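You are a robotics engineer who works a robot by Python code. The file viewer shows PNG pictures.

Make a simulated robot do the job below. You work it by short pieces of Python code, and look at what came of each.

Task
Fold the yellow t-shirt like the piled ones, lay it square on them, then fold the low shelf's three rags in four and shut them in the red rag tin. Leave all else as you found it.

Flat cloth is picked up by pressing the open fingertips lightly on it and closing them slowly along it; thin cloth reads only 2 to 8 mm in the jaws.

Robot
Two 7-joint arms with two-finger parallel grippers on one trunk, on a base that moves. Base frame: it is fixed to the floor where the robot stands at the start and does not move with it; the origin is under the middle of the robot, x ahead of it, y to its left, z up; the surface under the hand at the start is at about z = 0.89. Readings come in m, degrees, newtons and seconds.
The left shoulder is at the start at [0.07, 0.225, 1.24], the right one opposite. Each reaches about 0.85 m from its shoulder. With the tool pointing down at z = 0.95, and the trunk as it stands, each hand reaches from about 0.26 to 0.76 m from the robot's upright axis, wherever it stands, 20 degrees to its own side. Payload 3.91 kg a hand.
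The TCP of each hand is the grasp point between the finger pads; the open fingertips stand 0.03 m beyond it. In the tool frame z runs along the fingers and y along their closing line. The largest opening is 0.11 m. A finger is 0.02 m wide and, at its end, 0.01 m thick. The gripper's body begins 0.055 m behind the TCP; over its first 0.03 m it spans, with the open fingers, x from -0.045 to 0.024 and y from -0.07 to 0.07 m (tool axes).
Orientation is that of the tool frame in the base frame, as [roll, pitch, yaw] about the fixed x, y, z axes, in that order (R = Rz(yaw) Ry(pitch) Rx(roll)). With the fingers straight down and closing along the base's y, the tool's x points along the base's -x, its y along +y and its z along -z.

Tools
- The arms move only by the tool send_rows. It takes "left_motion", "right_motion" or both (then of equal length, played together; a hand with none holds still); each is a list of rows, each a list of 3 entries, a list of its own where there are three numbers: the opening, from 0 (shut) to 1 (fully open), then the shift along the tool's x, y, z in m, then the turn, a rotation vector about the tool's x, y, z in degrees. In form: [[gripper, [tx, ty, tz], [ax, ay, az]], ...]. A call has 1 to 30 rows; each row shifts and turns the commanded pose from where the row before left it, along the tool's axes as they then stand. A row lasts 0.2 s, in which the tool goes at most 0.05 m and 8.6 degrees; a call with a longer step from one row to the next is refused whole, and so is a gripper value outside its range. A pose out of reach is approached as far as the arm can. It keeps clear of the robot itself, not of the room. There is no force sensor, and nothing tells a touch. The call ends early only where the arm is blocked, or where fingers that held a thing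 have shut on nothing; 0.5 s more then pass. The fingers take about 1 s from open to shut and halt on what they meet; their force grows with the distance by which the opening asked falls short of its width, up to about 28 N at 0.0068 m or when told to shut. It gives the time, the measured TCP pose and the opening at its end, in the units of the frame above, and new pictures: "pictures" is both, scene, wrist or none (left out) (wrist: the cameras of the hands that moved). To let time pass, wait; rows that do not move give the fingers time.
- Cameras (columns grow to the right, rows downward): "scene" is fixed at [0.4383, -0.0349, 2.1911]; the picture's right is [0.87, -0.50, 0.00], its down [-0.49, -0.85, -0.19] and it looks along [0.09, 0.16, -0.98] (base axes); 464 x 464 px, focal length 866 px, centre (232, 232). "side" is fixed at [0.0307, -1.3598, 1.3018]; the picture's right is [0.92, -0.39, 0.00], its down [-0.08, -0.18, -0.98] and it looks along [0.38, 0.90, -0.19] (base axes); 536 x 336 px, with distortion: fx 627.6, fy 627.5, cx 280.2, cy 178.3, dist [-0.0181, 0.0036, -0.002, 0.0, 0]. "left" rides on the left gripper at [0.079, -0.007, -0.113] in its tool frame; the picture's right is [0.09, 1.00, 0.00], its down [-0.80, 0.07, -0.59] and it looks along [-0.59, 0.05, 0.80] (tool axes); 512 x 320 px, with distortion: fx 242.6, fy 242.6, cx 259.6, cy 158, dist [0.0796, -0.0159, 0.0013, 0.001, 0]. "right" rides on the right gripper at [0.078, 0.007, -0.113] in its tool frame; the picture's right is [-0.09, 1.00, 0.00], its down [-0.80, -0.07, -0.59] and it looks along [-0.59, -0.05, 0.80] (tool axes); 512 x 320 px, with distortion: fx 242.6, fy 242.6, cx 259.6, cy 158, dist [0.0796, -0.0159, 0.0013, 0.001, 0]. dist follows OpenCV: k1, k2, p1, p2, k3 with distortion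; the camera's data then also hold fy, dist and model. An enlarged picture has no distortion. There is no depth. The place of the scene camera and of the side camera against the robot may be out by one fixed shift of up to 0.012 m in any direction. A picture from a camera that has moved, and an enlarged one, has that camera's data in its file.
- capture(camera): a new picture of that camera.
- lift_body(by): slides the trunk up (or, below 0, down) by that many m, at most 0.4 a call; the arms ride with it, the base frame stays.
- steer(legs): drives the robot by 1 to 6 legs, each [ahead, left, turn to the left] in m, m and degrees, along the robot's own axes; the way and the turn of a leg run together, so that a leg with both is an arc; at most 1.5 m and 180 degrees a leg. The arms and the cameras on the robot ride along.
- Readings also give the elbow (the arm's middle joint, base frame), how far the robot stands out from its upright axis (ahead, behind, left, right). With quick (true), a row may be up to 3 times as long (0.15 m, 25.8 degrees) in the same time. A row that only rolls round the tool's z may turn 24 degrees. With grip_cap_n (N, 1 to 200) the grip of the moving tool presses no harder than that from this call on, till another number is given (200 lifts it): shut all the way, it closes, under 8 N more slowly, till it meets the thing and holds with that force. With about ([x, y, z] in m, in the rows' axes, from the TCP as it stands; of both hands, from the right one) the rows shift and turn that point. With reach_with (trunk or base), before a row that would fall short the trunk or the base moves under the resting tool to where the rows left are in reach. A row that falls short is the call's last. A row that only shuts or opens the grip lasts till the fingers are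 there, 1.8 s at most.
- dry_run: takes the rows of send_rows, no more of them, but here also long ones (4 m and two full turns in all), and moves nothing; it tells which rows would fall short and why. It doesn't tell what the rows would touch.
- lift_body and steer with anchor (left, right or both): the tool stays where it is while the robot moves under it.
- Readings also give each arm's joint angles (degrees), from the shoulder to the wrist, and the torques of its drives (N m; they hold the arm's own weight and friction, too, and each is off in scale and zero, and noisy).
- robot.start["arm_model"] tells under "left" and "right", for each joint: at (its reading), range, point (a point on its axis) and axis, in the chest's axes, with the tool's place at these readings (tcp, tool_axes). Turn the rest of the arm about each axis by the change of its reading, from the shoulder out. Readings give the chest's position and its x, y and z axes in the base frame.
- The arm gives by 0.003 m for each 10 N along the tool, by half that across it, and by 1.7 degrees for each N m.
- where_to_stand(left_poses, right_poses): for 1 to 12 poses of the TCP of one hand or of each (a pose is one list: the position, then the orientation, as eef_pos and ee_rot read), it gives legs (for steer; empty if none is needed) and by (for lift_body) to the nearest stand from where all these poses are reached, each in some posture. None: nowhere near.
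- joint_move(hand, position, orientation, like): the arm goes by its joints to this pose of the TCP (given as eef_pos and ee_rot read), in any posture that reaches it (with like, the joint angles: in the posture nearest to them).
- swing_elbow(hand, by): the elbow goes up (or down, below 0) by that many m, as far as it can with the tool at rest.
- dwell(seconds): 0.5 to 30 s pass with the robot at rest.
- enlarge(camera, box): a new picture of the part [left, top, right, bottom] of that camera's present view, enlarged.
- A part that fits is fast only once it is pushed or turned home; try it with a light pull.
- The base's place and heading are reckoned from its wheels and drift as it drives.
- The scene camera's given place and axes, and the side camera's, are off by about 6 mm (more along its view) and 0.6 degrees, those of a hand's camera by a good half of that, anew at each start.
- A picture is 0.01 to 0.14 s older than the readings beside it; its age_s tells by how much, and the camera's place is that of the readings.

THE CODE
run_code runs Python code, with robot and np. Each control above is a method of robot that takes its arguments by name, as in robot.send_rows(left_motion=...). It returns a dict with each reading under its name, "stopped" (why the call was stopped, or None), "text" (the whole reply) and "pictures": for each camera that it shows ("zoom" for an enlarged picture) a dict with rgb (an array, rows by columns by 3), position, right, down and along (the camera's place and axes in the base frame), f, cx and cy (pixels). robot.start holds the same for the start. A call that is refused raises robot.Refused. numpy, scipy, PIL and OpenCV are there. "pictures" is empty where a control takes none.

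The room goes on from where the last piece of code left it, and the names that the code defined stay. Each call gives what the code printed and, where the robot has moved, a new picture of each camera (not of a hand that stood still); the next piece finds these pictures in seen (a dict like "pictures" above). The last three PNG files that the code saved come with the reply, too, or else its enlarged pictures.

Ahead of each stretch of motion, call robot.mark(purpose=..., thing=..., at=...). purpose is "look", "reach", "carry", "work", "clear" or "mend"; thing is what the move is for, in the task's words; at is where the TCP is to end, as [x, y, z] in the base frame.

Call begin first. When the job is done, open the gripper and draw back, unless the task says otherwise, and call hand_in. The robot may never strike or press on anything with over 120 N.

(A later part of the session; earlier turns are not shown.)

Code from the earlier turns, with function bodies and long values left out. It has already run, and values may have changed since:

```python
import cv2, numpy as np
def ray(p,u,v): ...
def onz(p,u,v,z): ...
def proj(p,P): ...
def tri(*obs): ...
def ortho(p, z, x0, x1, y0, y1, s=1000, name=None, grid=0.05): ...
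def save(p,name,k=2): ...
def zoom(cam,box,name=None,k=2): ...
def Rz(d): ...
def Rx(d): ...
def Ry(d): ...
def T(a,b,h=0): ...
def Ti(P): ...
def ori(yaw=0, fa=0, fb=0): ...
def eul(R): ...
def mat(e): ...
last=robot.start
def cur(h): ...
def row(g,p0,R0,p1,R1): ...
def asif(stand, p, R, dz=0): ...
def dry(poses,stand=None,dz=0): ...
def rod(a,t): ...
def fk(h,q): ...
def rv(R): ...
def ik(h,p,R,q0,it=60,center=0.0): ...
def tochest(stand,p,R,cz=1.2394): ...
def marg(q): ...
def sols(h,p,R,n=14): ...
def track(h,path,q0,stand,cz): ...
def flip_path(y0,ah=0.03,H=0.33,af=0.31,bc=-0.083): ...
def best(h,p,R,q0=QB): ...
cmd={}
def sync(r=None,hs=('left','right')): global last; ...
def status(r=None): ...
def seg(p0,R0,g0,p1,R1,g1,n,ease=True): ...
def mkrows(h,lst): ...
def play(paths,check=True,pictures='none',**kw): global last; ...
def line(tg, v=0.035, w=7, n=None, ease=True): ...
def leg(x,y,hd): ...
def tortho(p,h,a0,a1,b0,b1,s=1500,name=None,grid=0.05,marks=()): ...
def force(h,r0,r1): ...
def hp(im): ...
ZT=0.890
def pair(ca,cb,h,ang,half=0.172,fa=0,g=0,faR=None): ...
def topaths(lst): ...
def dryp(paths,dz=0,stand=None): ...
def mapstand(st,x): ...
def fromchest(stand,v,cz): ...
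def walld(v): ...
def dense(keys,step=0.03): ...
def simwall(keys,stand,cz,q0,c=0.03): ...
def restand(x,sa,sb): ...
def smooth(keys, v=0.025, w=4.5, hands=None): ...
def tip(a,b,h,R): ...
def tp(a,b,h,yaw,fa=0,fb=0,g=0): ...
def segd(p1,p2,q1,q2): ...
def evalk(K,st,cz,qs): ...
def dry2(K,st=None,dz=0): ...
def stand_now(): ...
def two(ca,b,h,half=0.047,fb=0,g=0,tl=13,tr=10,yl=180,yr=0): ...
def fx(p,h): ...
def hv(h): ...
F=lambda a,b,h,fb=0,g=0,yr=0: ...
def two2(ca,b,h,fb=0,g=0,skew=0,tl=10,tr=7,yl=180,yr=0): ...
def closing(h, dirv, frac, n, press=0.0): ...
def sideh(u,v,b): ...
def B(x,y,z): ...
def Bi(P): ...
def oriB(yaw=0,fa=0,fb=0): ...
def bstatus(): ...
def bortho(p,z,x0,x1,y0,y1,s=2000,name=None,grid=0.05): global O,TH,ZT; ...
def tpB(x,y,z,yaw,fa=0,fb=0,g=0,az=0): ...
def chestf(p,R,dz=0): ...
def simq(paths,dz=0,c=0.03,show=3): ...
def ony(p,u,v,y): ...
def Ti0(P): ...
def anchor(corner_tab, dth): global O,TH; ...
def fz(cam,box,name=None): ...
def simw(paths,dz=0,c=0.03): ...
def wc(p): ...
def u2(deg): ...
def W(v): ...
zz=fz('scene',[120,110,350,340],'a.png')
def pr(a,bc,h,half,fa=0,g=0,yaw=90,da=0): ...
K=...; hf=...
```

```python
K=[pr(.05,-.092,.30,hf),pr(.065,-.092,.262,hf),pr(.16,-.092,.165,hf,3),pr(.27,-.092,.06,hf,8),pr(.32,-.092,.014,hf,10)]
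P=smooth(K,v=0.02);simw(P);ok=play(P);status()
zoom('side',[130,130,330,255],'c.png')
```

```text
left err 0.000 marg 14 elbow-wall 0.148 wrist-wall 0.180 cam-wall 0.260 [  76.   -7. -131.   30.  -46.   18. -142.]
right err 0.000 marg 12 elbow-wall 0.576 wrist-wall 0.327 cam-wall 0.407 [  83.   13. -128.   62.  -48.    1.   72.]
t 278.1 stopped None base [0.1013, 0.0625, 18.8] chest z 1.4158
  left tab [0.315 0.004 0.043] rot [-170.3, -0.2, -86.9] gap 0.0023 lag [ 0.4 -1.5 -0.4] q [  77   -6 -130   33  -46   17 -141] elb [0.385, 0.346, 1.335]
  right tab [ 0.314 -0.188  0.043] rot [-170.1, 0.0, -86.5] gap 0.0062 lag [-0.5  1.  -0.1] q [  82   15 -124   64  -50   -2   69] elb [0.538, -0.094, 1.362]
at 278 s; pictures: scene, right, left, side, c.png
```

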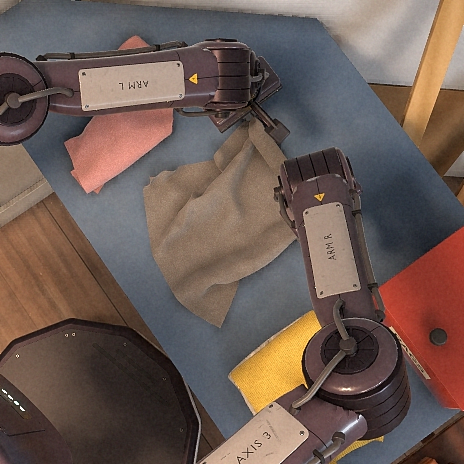

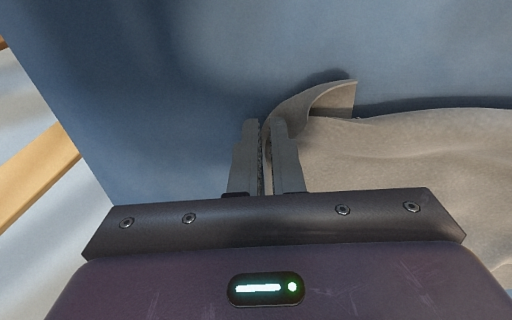

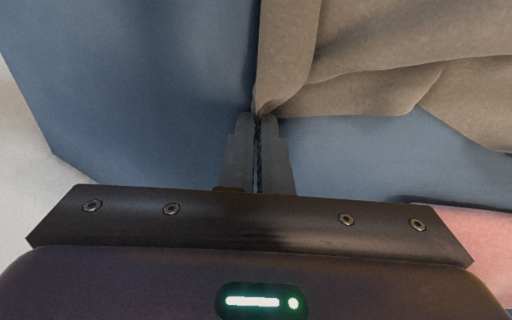

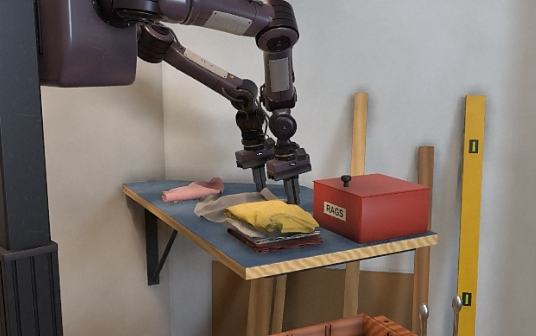

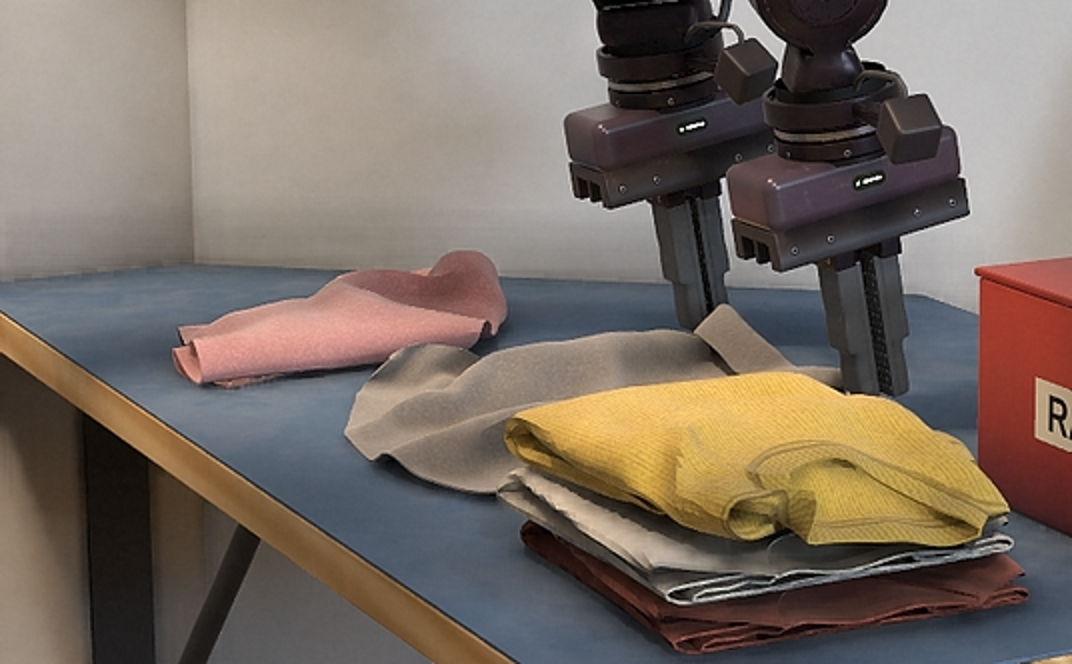

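```python
status()
fz('scene',[100,100,360,360],'s.png')
zoom('side',[130,130,330,255],'d.png')
```

```text
t 278.1 stopped None base [0.1013, 0.0625, 18.8] chest z 1.4158
  left tab [0.315 0.004 0.043] rot [-170.3, -0.2, -86.9] gap 0.0023 lag [ 0.4 -1.5 -0.4] q [  77   -6 -130   33  -46   17 -141] elb [0.385, 0.346, 1.335]
  right tab [ 0.314 -0.188  0.043] rot [-170.1, 0.0, -86.5] gap 0.0062 lag [-0.5  1.  -0.1] q [  82   15 -124   64  -50   -2   69] elb [0.538, -0.094, 1.362]
at 278 s; pictures: s.png, d.png
```

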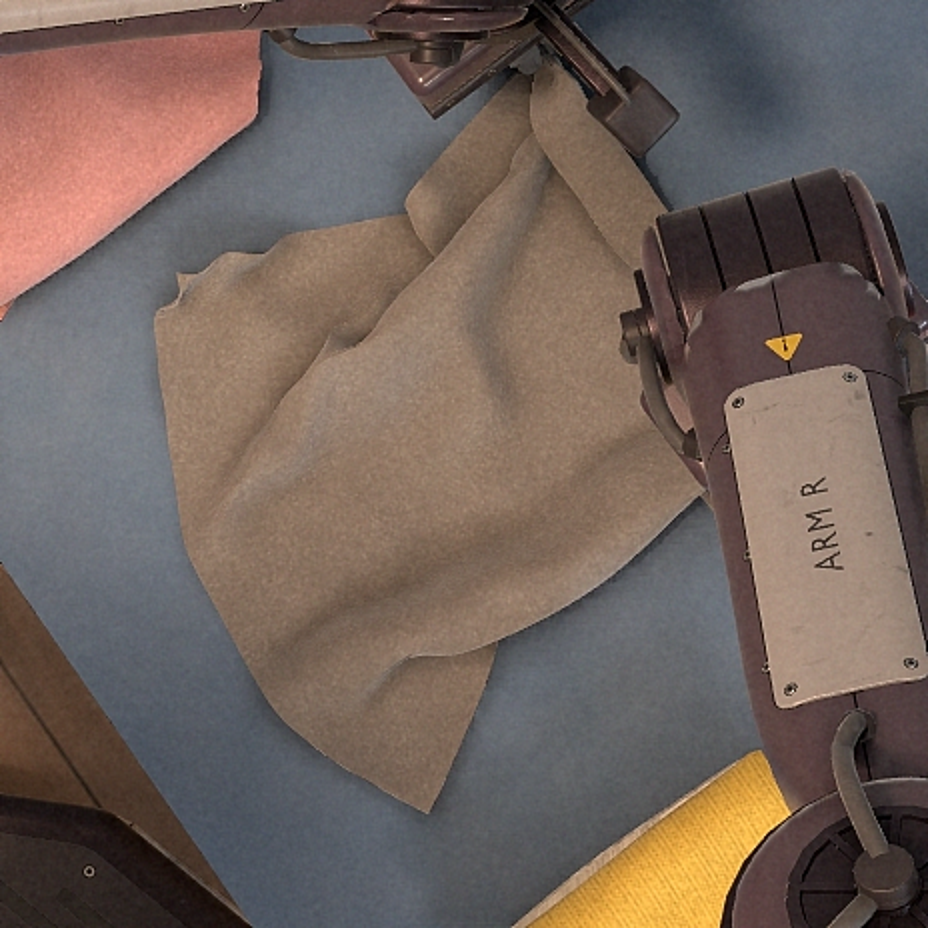

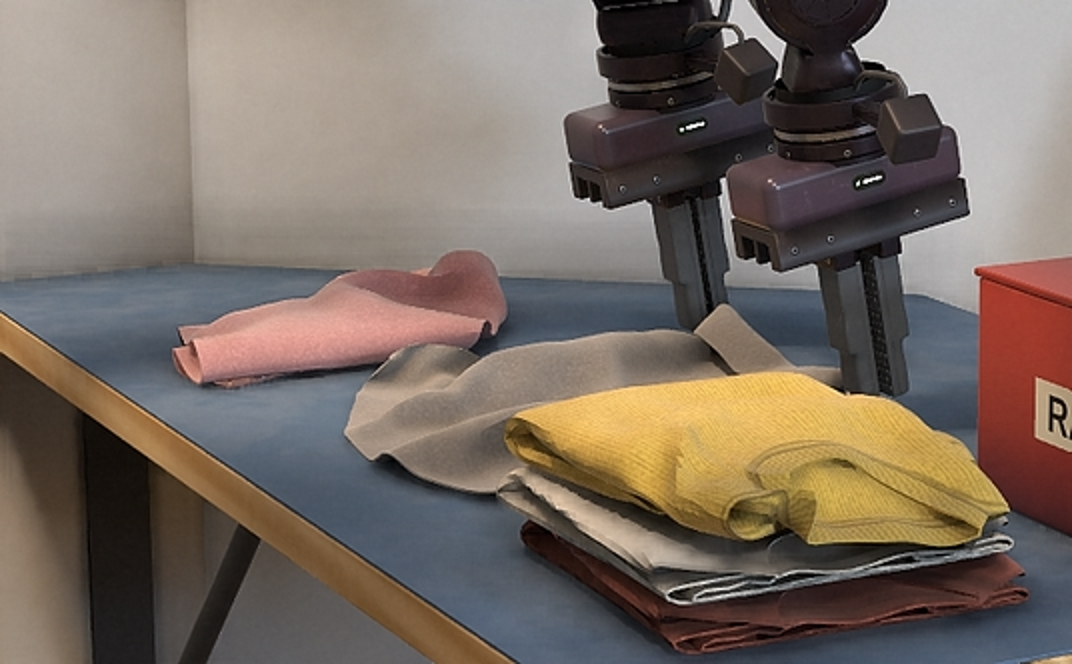

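```python
pL=hv('left');pR=hv('right')
save(pL,'l.png',2);save(pR,'r.png',2)
ps=wc(robot.capture(camera='scene')['pictures']['scene']);save(ps,'s.png',2)
```

```text
at 278 s; pictures: l.png, r.png, s.png
```

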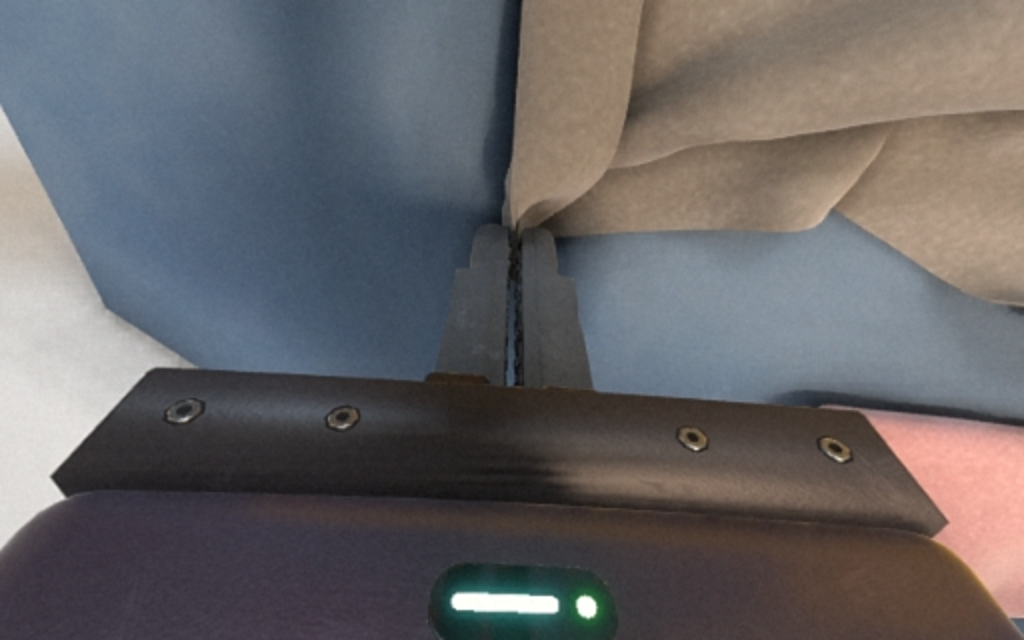

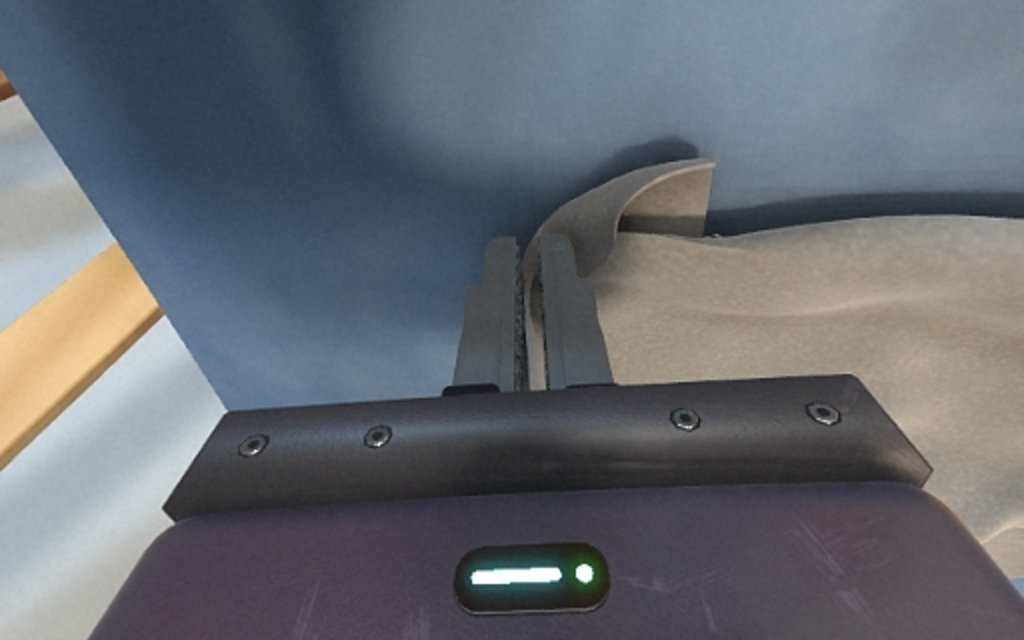

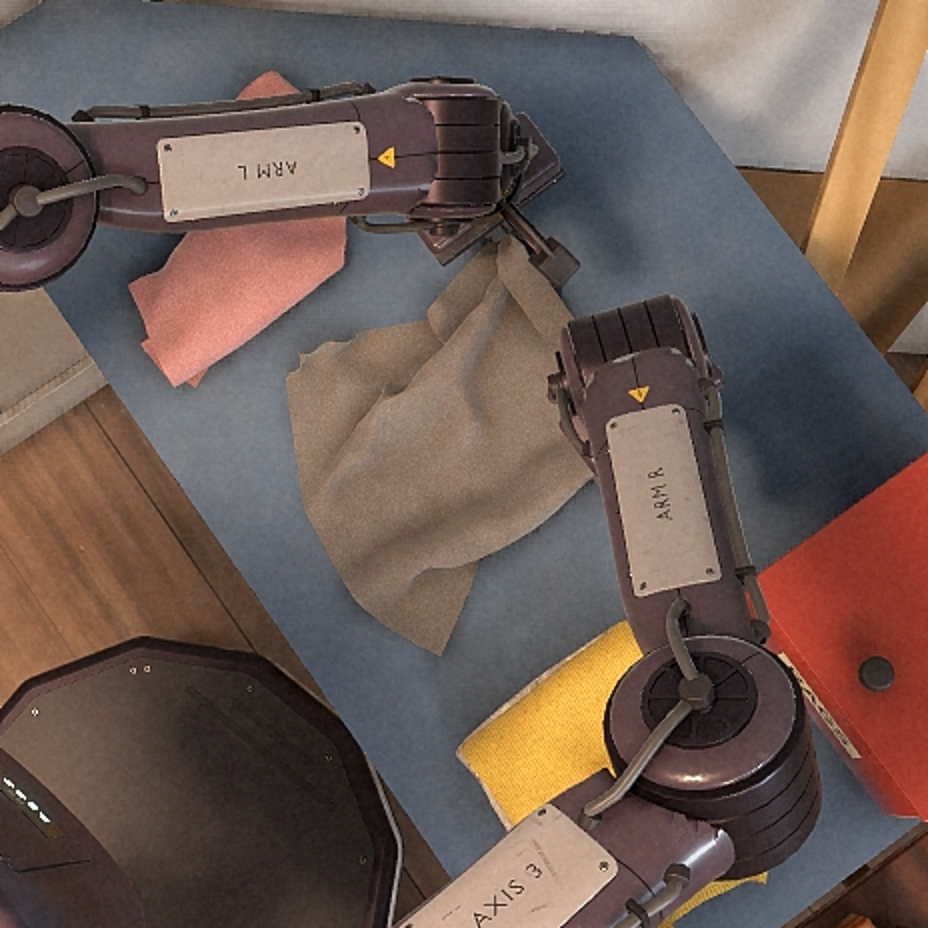

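```python
pz=fz('right',[220,55,390,200],'r.png')
for h in (0.0,0.02,0.03,0.04):
    print(h,np.round(Ti(onz(pR,356,81,ZT+h)),3),np.round(Ti(onz(pR,352,117,ZT+h)),3))
pz=fz('left',[210,40,380,180],'l.png')
```

```text
0.0 [ 0.265 -0.215  0.   ] [ 0.264 -0.192  0.   ]
0.02 [ 0.269 -0.222  0.02 ] [ 0.268 -0.202  0.02 ]
0.03 [ 0.271 -0.226  0.03 ] [ 0.27  -0.207  0.03 ]
0.04 [ 0.272 -0.229  0.04 ] [ 0.271 -0.212  0.04 ]
at 278 s; pictures: r.png, l.png
```

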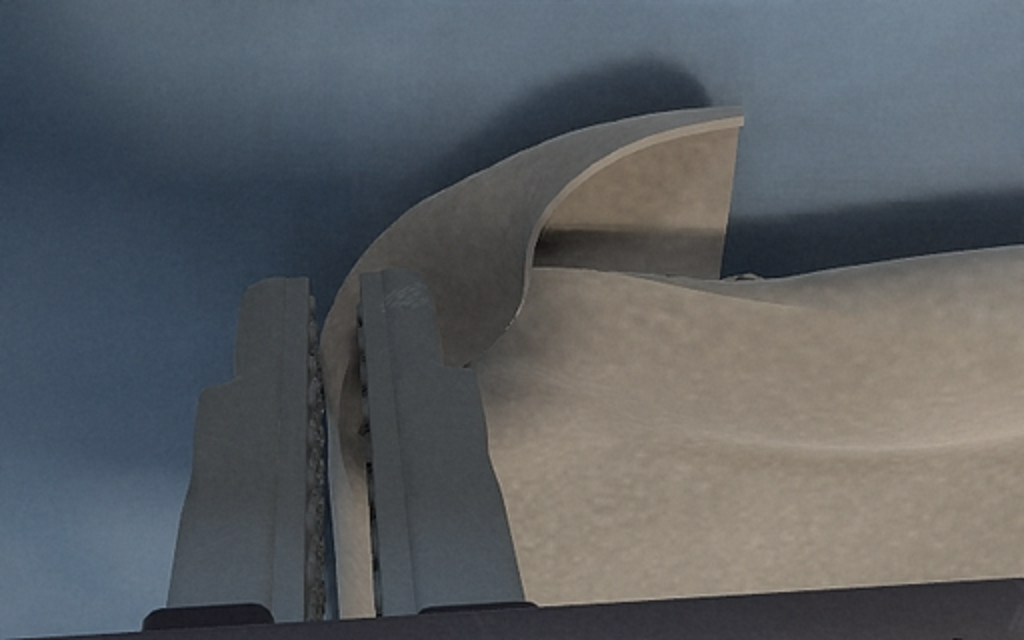

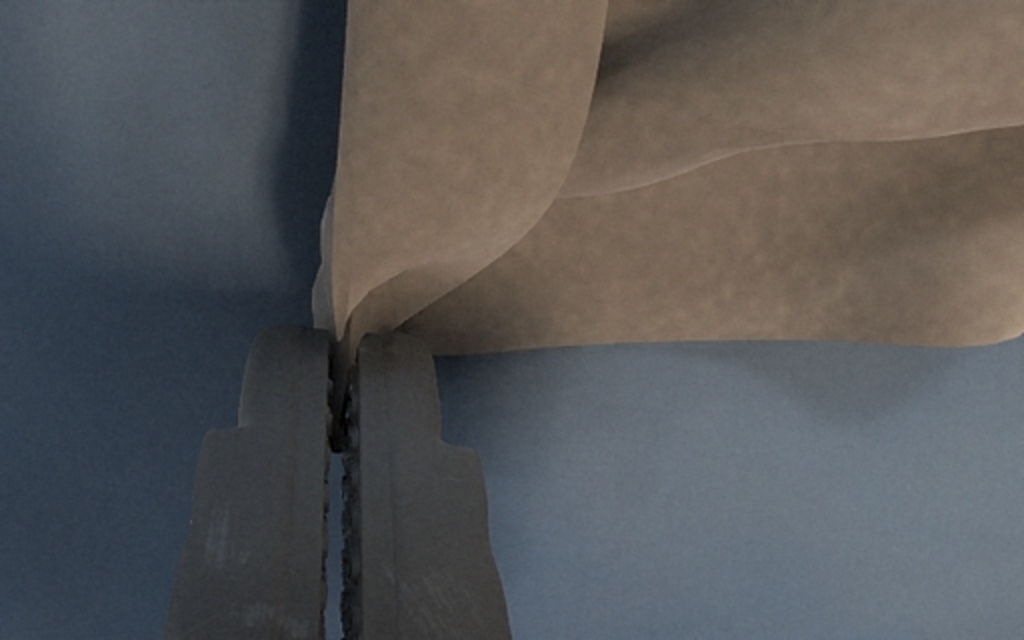

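```python
robot.mark(purpose='reach',thing='grey rag corner',at=list(T(0.29,-0.22,0.09)))
p,R=cmd['right']
k=[{'right':tp(0.328,-0.188,0.016,90,10,0,0.25)},{'right':tp(0.325,-0.195,0.045,90,8,0,0.38)},{'right':tp(0.30,-0.215,0.065,90,3,0,0.4)}]
ok=play(smooth(k,v=0.018));status()
pR=hv('right');save(pR,'r.png',2)
pz=fz('right',[180,50,400,200],'rz.png')
zoom('side',[130,130,330,255],'d.png')
```

```text
t 280.0 stopped None base [0.1013, 0.0625, 18.8] chest z 1.4158
  left tab [0.316 0.004 0.043] rot [-170.3, -0.2, -86.9] gap 0.0023 lag [ 0.9 -1.2 -0.3] q [  77   -6 -131   33  -46   17 -141] elb [0.385, 0.346, 1.335]
  right tab [ 0.298 -0.214  0.095] rot [-176.7, 0.0, -86.8] gap 0.0449 lag [-0.4  0.8 -0.4] q [  88   23 -120   73  -58    3   68] elb [0.544, -0.131, 1.394]
at 280 s; pictures: scene, right, side, r.png, rz.png, d.png
```

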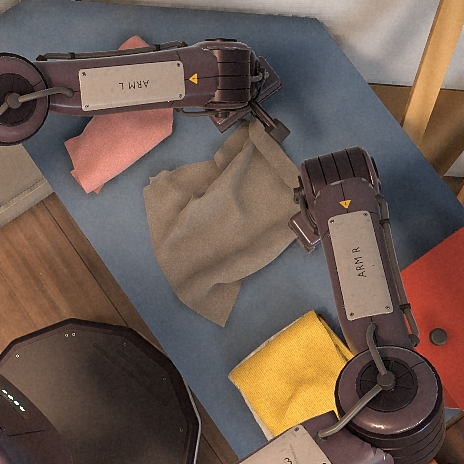

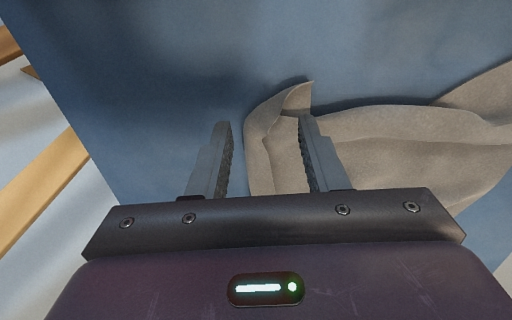

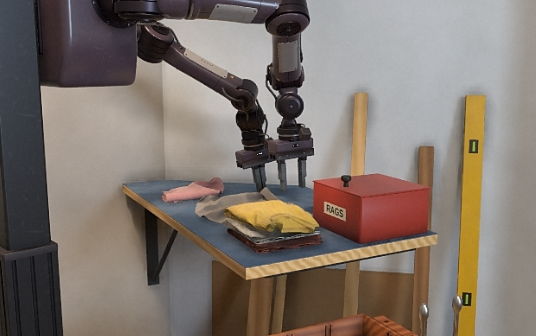

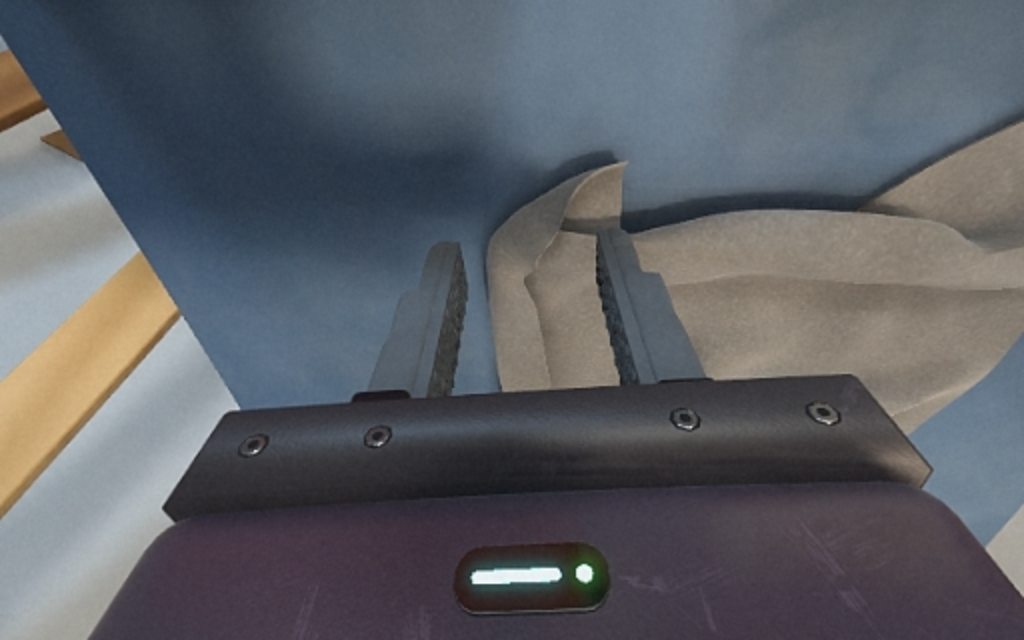

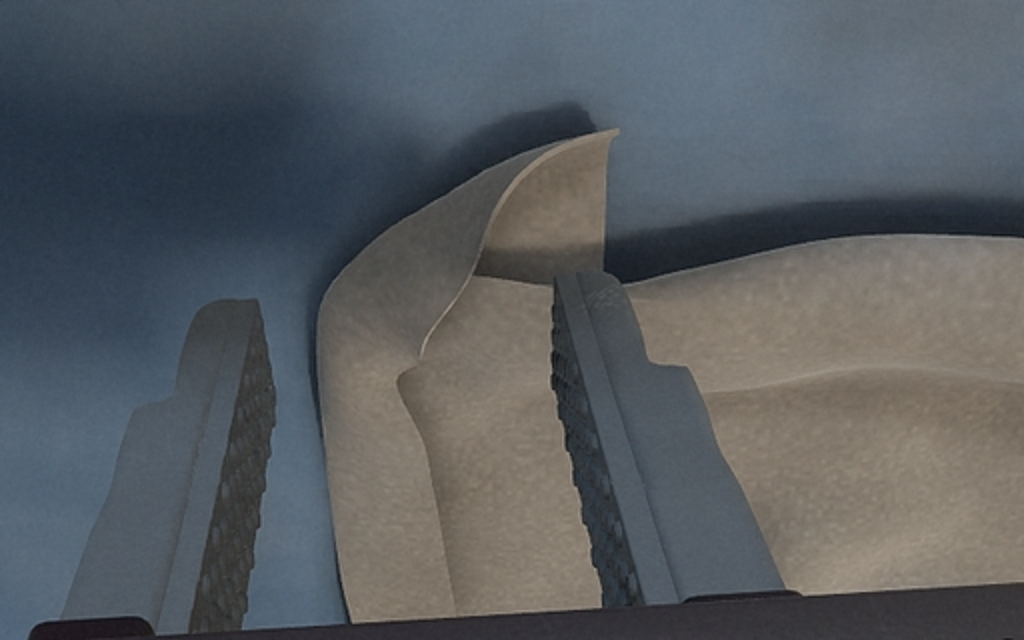

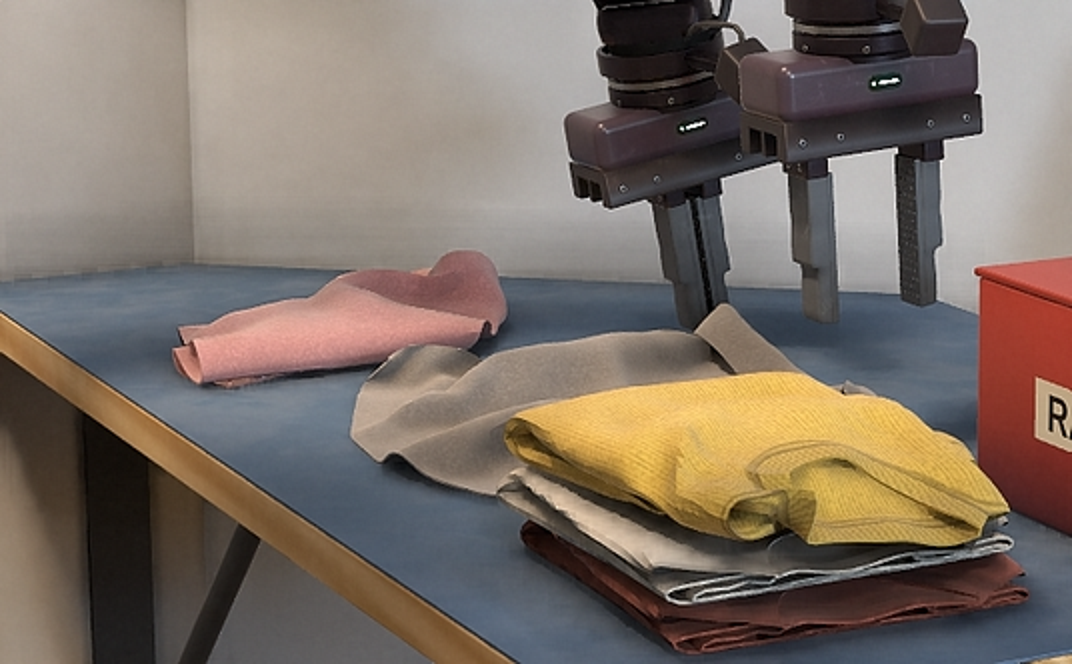

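```python
for h in (0.0,0.02,0.03,0.04,0.05):
    print(h,'tip',np.round(Ti(onz(pz,619,129,ZT+h)),3),'mid',np.round(Ti(onz(pz,520,175,ZT+h)),3),'e2',np.round(Ti(onz(pz,478,270,ZT+h)),3),'e3',np.round(Ti(onz(pz,420,355,ZT+h)),3),'vert',np.round(Ti(onz(pz,604,270,ZT+h)),3),'roll',np.round(Ti(onz(pz,540,283,ZT+h)),3))
print(np.round(Ti(pR['position']),3))
```

```text
0.0 tip [ 0.136 -0.188  0.   ] mid [ 0.169 -0.168  0.   ] e2 [ 0.174 -0.114  0.   ] e3 [ 0.192 -0.051  0.   ] vert [ 0.115 -0.112  0.   ] roll [ 0.142 -0.104  0.   ]
0.02 tip [ 0.151 -0.199  0.02 ] mid [ 0.18  -0.181  0.02 ] e2 [ 0.185 -0.132  0.02 ] e3 [ 0.201 -0.075  0.02 ] vert [ 0.132 -0.13   0.02 ] roll [ 0.157 -0.123  0.02 ]
0.03 tip [ 0.158 -0.204  0.03 ] mid [ 0.186 -0.187  0.03 ] e2 [ 0.191 -0.141  0.03 ] e3 [ 0.206 -0.086  0.03 ] vert [ 0.14  -0.139  0.03 ] roll [ 0.164 -0.132  0.03 ]
0.04 tip [ 0.166 -0.209  0.04 ] mid [ 0.192 -0.193  0.04 ] e2 [ 0.196 -0.15   0.04 ] e3 [ 0.21  -0.098  0.04 ] vert [ 0.149 -0.148  0.04 ] roll [ 0.171 -0.142  0.04 ]
0.05 tip [ 0.173 -0.214  0.05 ] mid [ 0.198 -0.199  0.05 ] e2 [ 0.202 -0.158  0.05 ] e3 [ 0.215 -0.11   0.05 ] vert [ 0.157 -0.157  0.05 ] roll [ 0.178 -0.151  0.05 ]
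[ 0.288 -0.296  0.205]
at 280 s; pictures: none, as the robot has not moved
```

```python
print(pz['rgb'].shape)
def Q(p,u,v,h,k=2):return np.round(Ti(onz(p,u/k,v/k,ZT+h)),3)
for h in (0.0,0.02,0.03,0.04,0.05):
    print(h,'tip',Q(pz,619,129,h),'mid',Q(pz,520,175,h),'e2',Q(pz,478,270,h),'e3',Q(pz,420,355,h),'vert',Q(pz,604,270,h),'roll',Q(pz,540,283,h))
```

```text
(320, 512, 3)
0.0 tip [ 0.261 -0.223  0.   ] mid [ 0.28  -0.215  0.   ] e2 [ 0.29  -0.194  0.   ] e3 [ 0.303 -0.174  0.   ] vert [ 0.263 -0.193  0.   ] roll [ 0.276 -0.191  0.   ]
0.02 tip [ 0.264 -0.23   0.02 ] mid [ 0.281 -0.223  0.02 ] e2 [ 0.289 -0.204  0.02 ] e3 [ 0.302 -0.186  0.02 ] vert [ 0.265 -0.203  0.02 ] roll [ 0.278 -0.201  0.02 ]
0.03 tip [ 0.265 -0.234  0.03 ] mid [ 0.281 -0.227  0.03 ] e2 [ 0.289 -0.209  0.03 ] e3 [ 0.301 -0.192  0.03 ] vert [ 0.267 -0.208  0.03 ] roll [ 0.278 -0.206  0.03 ]
0.04 tip [ 0.266 -0.237  0.04 ] mid [ 0.282 -0.231  0.04 ] e2 [ 0.289 -0.214  0.04 ] e3 [ 0.3   -0.198  0.04 ] vert [ 0.268 -0.213  0.04 ] roll [ 0.279 -0.211  0.04 ]
0.05 tip [ 0.268 -0.241  0.05 ] mid [ 0.282 -0.235  0.05 ] e2 [ 0.289 -0.219  0.05 ] e3 [ 0.3   -0.204  0.05 ] vert [ 0.269 -0.218  0.05 ] roll [ 0.279 -0.216  0.05 ]
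at 280 s; pictures: none, as the robot has not moved
```

```python
robot.mark(purpose='reach',thing='grey rag corner',at=list(T(0.285,-0.236,0.04)))
k=[{'right':tp(0.285,-0.236,0.05,42,0,0,0.37)}]
ok=play(smooth(k,v=0.02,w=6));status()
pz2=fz('right',[180,50,400,200],'rz.png')
X,e=tri((pz,619/2,129/2),(pz2,0,0)) if False else (None,None)
```

```text
t 282.4 stopped None base [0.1013, 0.0625, 18.8] chest z 1.4152
  left tab [0.316 0.003 0.043] rot [-170.3, -0.2, -86.9] gap 0.0023 lag [ 0.8 -1.6 -0.2] q [  77   -6 -130   33  -47   17 -141] elb [0.385, 0.346, 1.335]
  right tab [ 0.285 -0.236  0.08 ] rot [179.9, 0.2, -134.6] gap 0.0417 lag [-0.4  0.4 -0.4] q [  81   28 -112   72  -63    0  110] elb [0.54, -0.156, 1.366]
at 282 s; pictures: scene, right, side, rz.png
```

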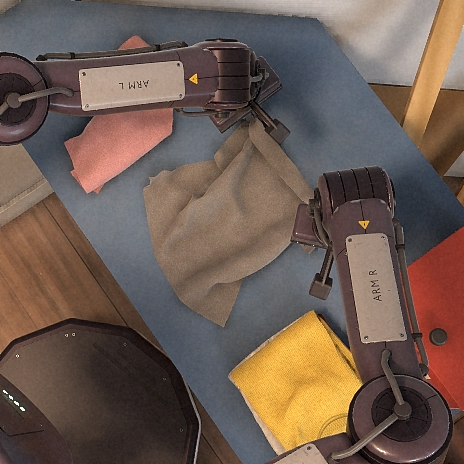

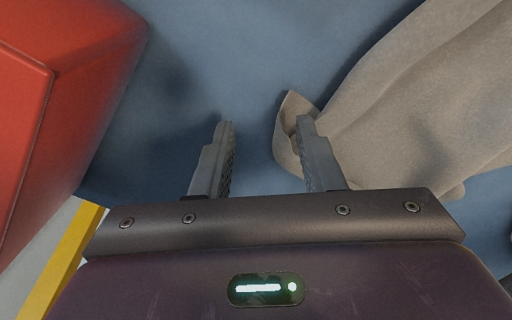

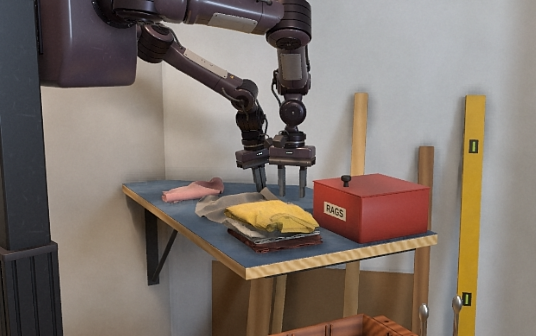

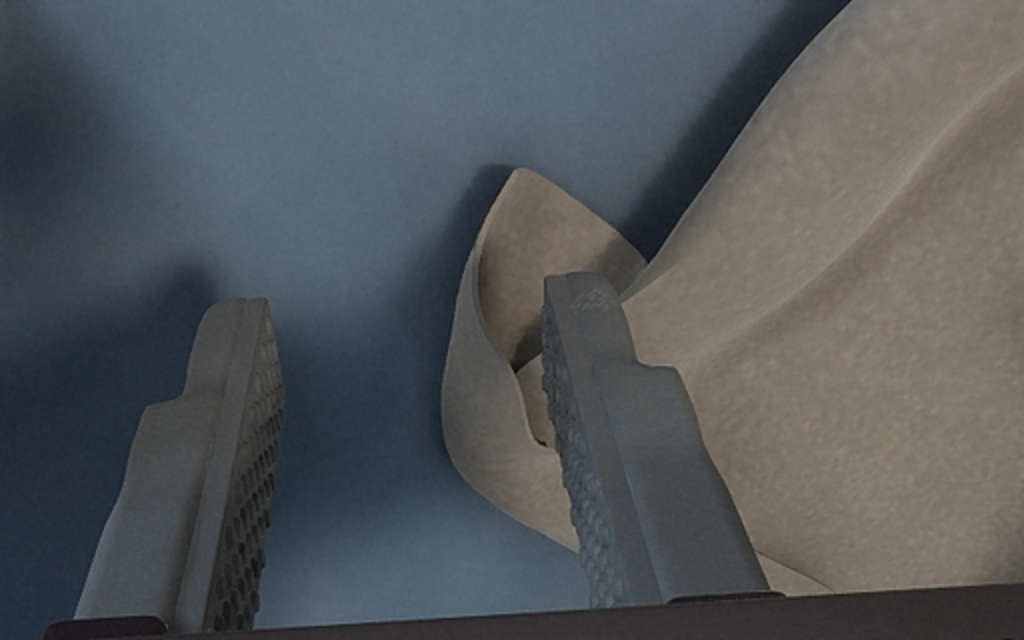

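```python
X,e=tri((pz,619/2,129/2),(pz2,517/2,168/2));print(np.round(Ti(X),4),e)
for h in (0.0,0.005,0.01,0.02,0.03):
    print(h,'tip',Q(pz2,517,168,h),'mid',Q(pz2,476,260,h),'e2',Q(pz2,512,370,h),'vert',Q(pz2,647,264,h),'roll',Q(pz2,622,302,h),'rollend',Q(pz2,515,372,h))
```

```text
[ 0.263 -0.227  0.011] [0.0004, 0.0004]
0.0 tip [ 0.265 -0.224  0.   ] mid [ 0.284 -0.218  0.   ] e2 [ 0.299 -0.196  0.   ] vert [ 0.264 -0.191  0.   ] roll [ 0.273 -0.189  0.   ] rollend [ 0.299 -0.195  0.   ]
0.005 tip [ 0.264 -0.226  0.005] mid [ 0.282 -0.22   0.005] e2 [ 0.297 -0.198  0.005] vert [ 0.263 -0.193  0.005] roll [ 0.272 -0.191  0.005] rollend [ 0.297 -0.197  0.005]
0.01 tip [ 0.263 -0.227  0.01 ] mid [ 0.281 -0.222  0.01 ] e2 [ 0.295 -0.2    0.01 ] vert [ 0.262 -0.196  0.01 ] roll [ 0.27  -0.194  0.01 ] rollend [ 0.295 -0.2    0.01 ]
0.02 tip [ 0.26  -0.231  0.02 ] mid [ 0.277 -0.225  0.02 ] e2 [ 0.291 -0.205  0.02 ] vert [ 0.26  -0.201  0.02 ] roll [ 0.268 -0.199  0.02 ] rollend [ 0.291 -0.205  0.02 ]
0.03 tip [ 0.258 -0.234  0.03 ] mid [ 0.274 -0.229  0.03 ] e2 [ 0.287 -0.21   0.03 ] vert [ 0.257 -0.206  0.03 ] roll [ 0.265 -0.204  0.03 ] rollend [ 0.287 -0.209  0.03 ]
at 282 s; pictures: none, as the robot has not moved
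```

```python
n=np.array([np.cos(np.radians(-48)),np.sin(np.radians(-48))]);F=np.array([0.267,-0.211]);c=F+n*0.0204
k=[{'right':tp(c[0],c[1],0.025,42,0,0,0.37)},{'right':tp(c[0],c[1],0.002,42,0,0,0.37)}]
ok=play(smooth(k,v=0.014));status()
fz('right',[180,50,400,200],'rz0.png')
dirv=T(0,0,0)-T(n[0],n[1],0)
ok=play({'right':closing('right',dirv,1.0,6)});status()
fz('right',[180,50,400,200],'rz.png')
```

```text
t 284.1 stopped None base [0.1013, 0.0625, 18.8] chest z 1.4153
  left tab [0.315 0.004 0.044] rot [-170.3, -0.2, -86.9] gap 0.0023 lag [ 0.2 -1.4  0.2] q [  77   -6 -130   33  -46   17 -141] elb [0.385, 0.346, 1.335]
  right tab [ 0.281 -0.226  0.033] rot [179.9, 0.2, -134.4] gap 0.0417 lag [0.1 0.5 0.7] q [  76   23 -112   65  -59   -1  107] elb [0.535, -0.134, 1.337]
t 286.4 stopped None base [0.1013, 0.0625, 18.8] chest z 1.4152
  left tab [0.315 0.004 0.043] rot [-170.3, -0.2, -86.9] gap 0.0023 lag [ 0.3 -1.  -0.1] q [  77   -6 -130   33  -46   17 -141] elb [0.385, 0.347, 1.335]
  right tab [ 0.269 -0.212  0.033] rot [179.9, 0.1, -134.5] gap 0.002 lag [-0.3  0.6  0.8] q [  75   22 -112   66  -59   -2  110] elb [0.534, -0.13, 1.335]
at 286 s; pictures: scene, right, side, rz0.png, rz.png
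```

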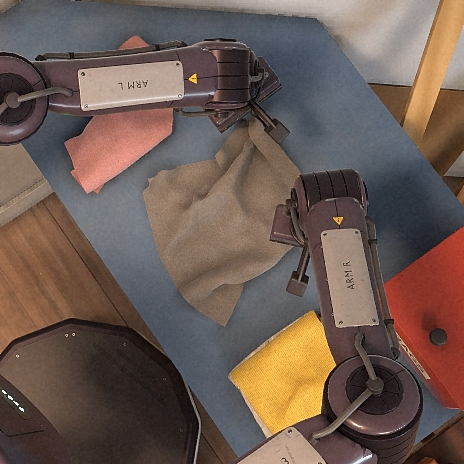

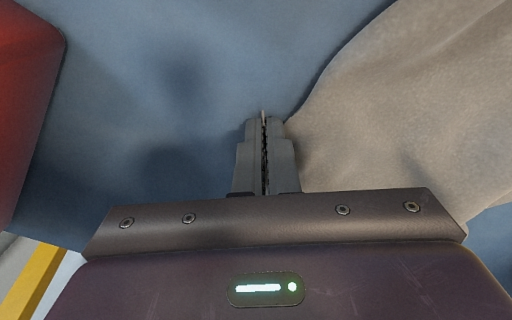

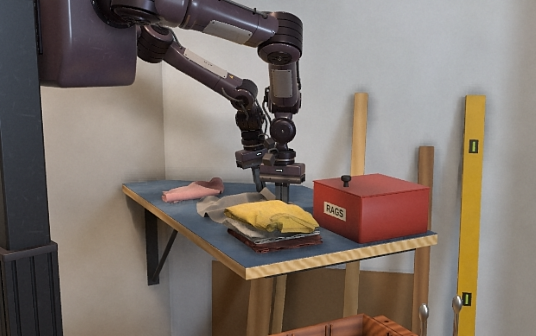

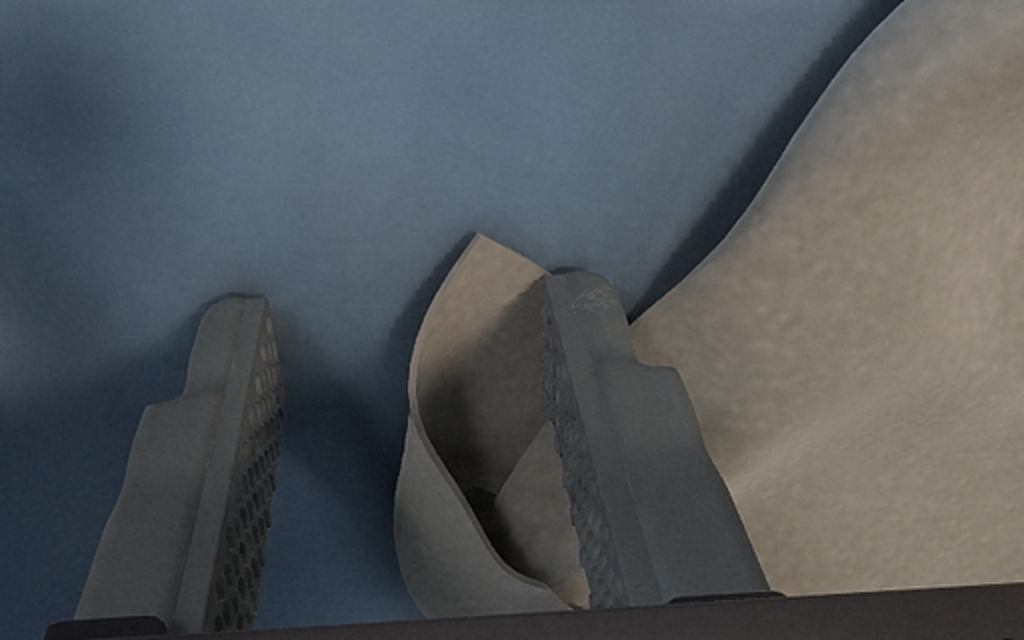

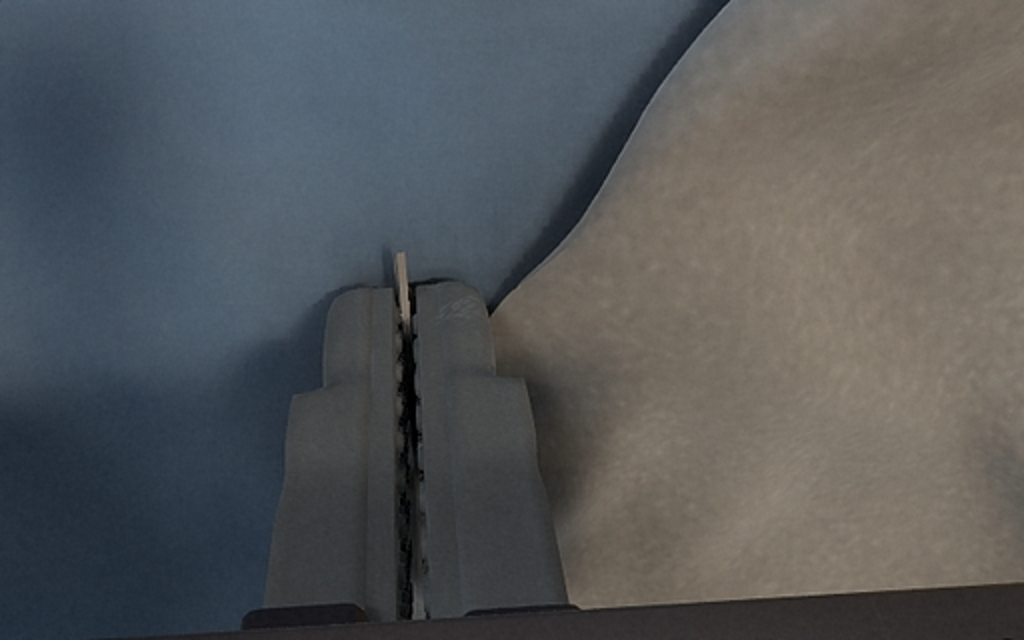

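```python
robot.mark(purpose='work',thing='grey rag (spread)',at=list(T(0.2,-0.24,0.24)))
k=[{'left':tp(0.31,0.004,0.04,90,6,0,0),'right':tp(0.278,-0.225,0.035,58,0,0,0)},
   pr(0.265,-0.12,0.12,0.118,0,0),pr(0.19,-0.12,0.21,0.121,0,0)]
ok=play(smooth(keys=k,v=0.026,w=6));status()
zoom('side',[130,80,330,255],'d.png')
save(hv('left'),'l.png',2)
```

```text
t 290.5 stopped None base [0.1013, 0.0625, 18.8] chest z 1.415
  left tab [0.191 0.001 0.24 ] rot [179.9, 0.1, -86.9] gap 0.0023 lag [0.7 0.3 0.2] q [ 105   19 -115   89  -70   15 -126] elb [0.34, 0.465, 1.484]
  right tab [ 0.189 -0.24   0.24 ] rot [179.9, 0.0, -86.5] gap 0.002 lag [-1.2  0.4 -0.1] q [ 107   38 -115  111  -72    8   86] elb [0.525, -0.214, 1.48]
at 291 s; pictures: scene, right, left, side, d.png, l.png
```

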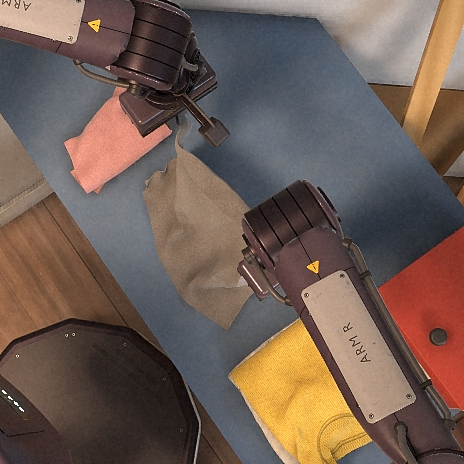

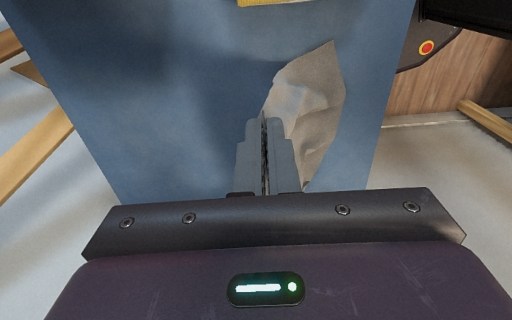

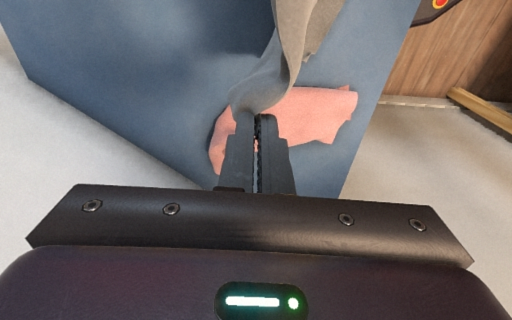

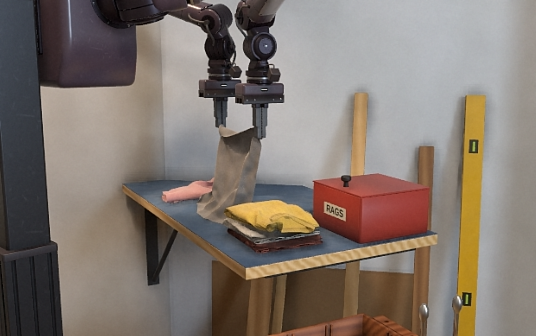

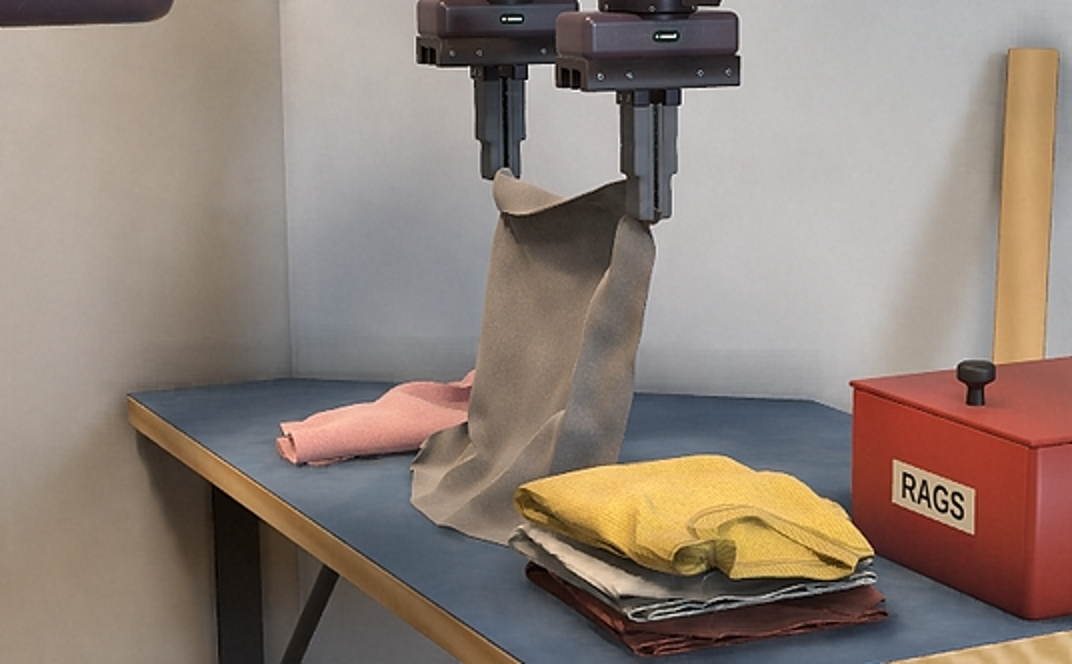

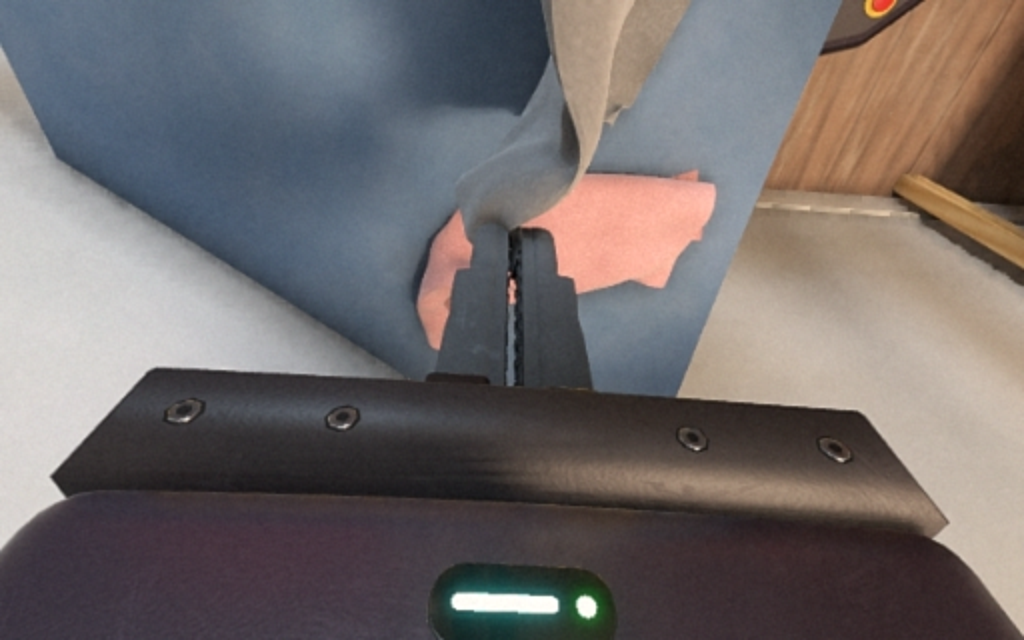

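```python
robot.mark(purpose='work',thing='grey rag (spread)',at=list(T(0.07,-0.25,0.345)))
k=[pr(0.125,-0.12,0.28,0.127,0,0),pr(0.07,-0.12,0.315,0.131,0,0)]
ok=play(smooth(keys=k,v=0.026,w=6));status()
zoom('side',[130,50,330,255],'d.png')
save(hv('left'),'l.png',2)
```

```text
t 293.4 stopped None base [0.1013, 0.0625, 18.8] chest z 1.4146
  left tab [0.07  0.012 0.345] rot [179.9, 0.0, -86.9] gap 0.0023 lag [0.3 1.1 0.4] q [ 129   34 -116  122  -71   25 -111] elb [0.245, 0.511, 1.57]
  right tab [ 0.068 -0.251  0.344] rot [179.9, 0.0, -86.5] gap 0.002 lag [-1.9 -0.1 -0.8] q [ 130   42 -111  138  -72   25  110] elb [0.479, -0.244, 1.563]
at 294 s; pictures: scene, right, left, side, d.png, l.png
```

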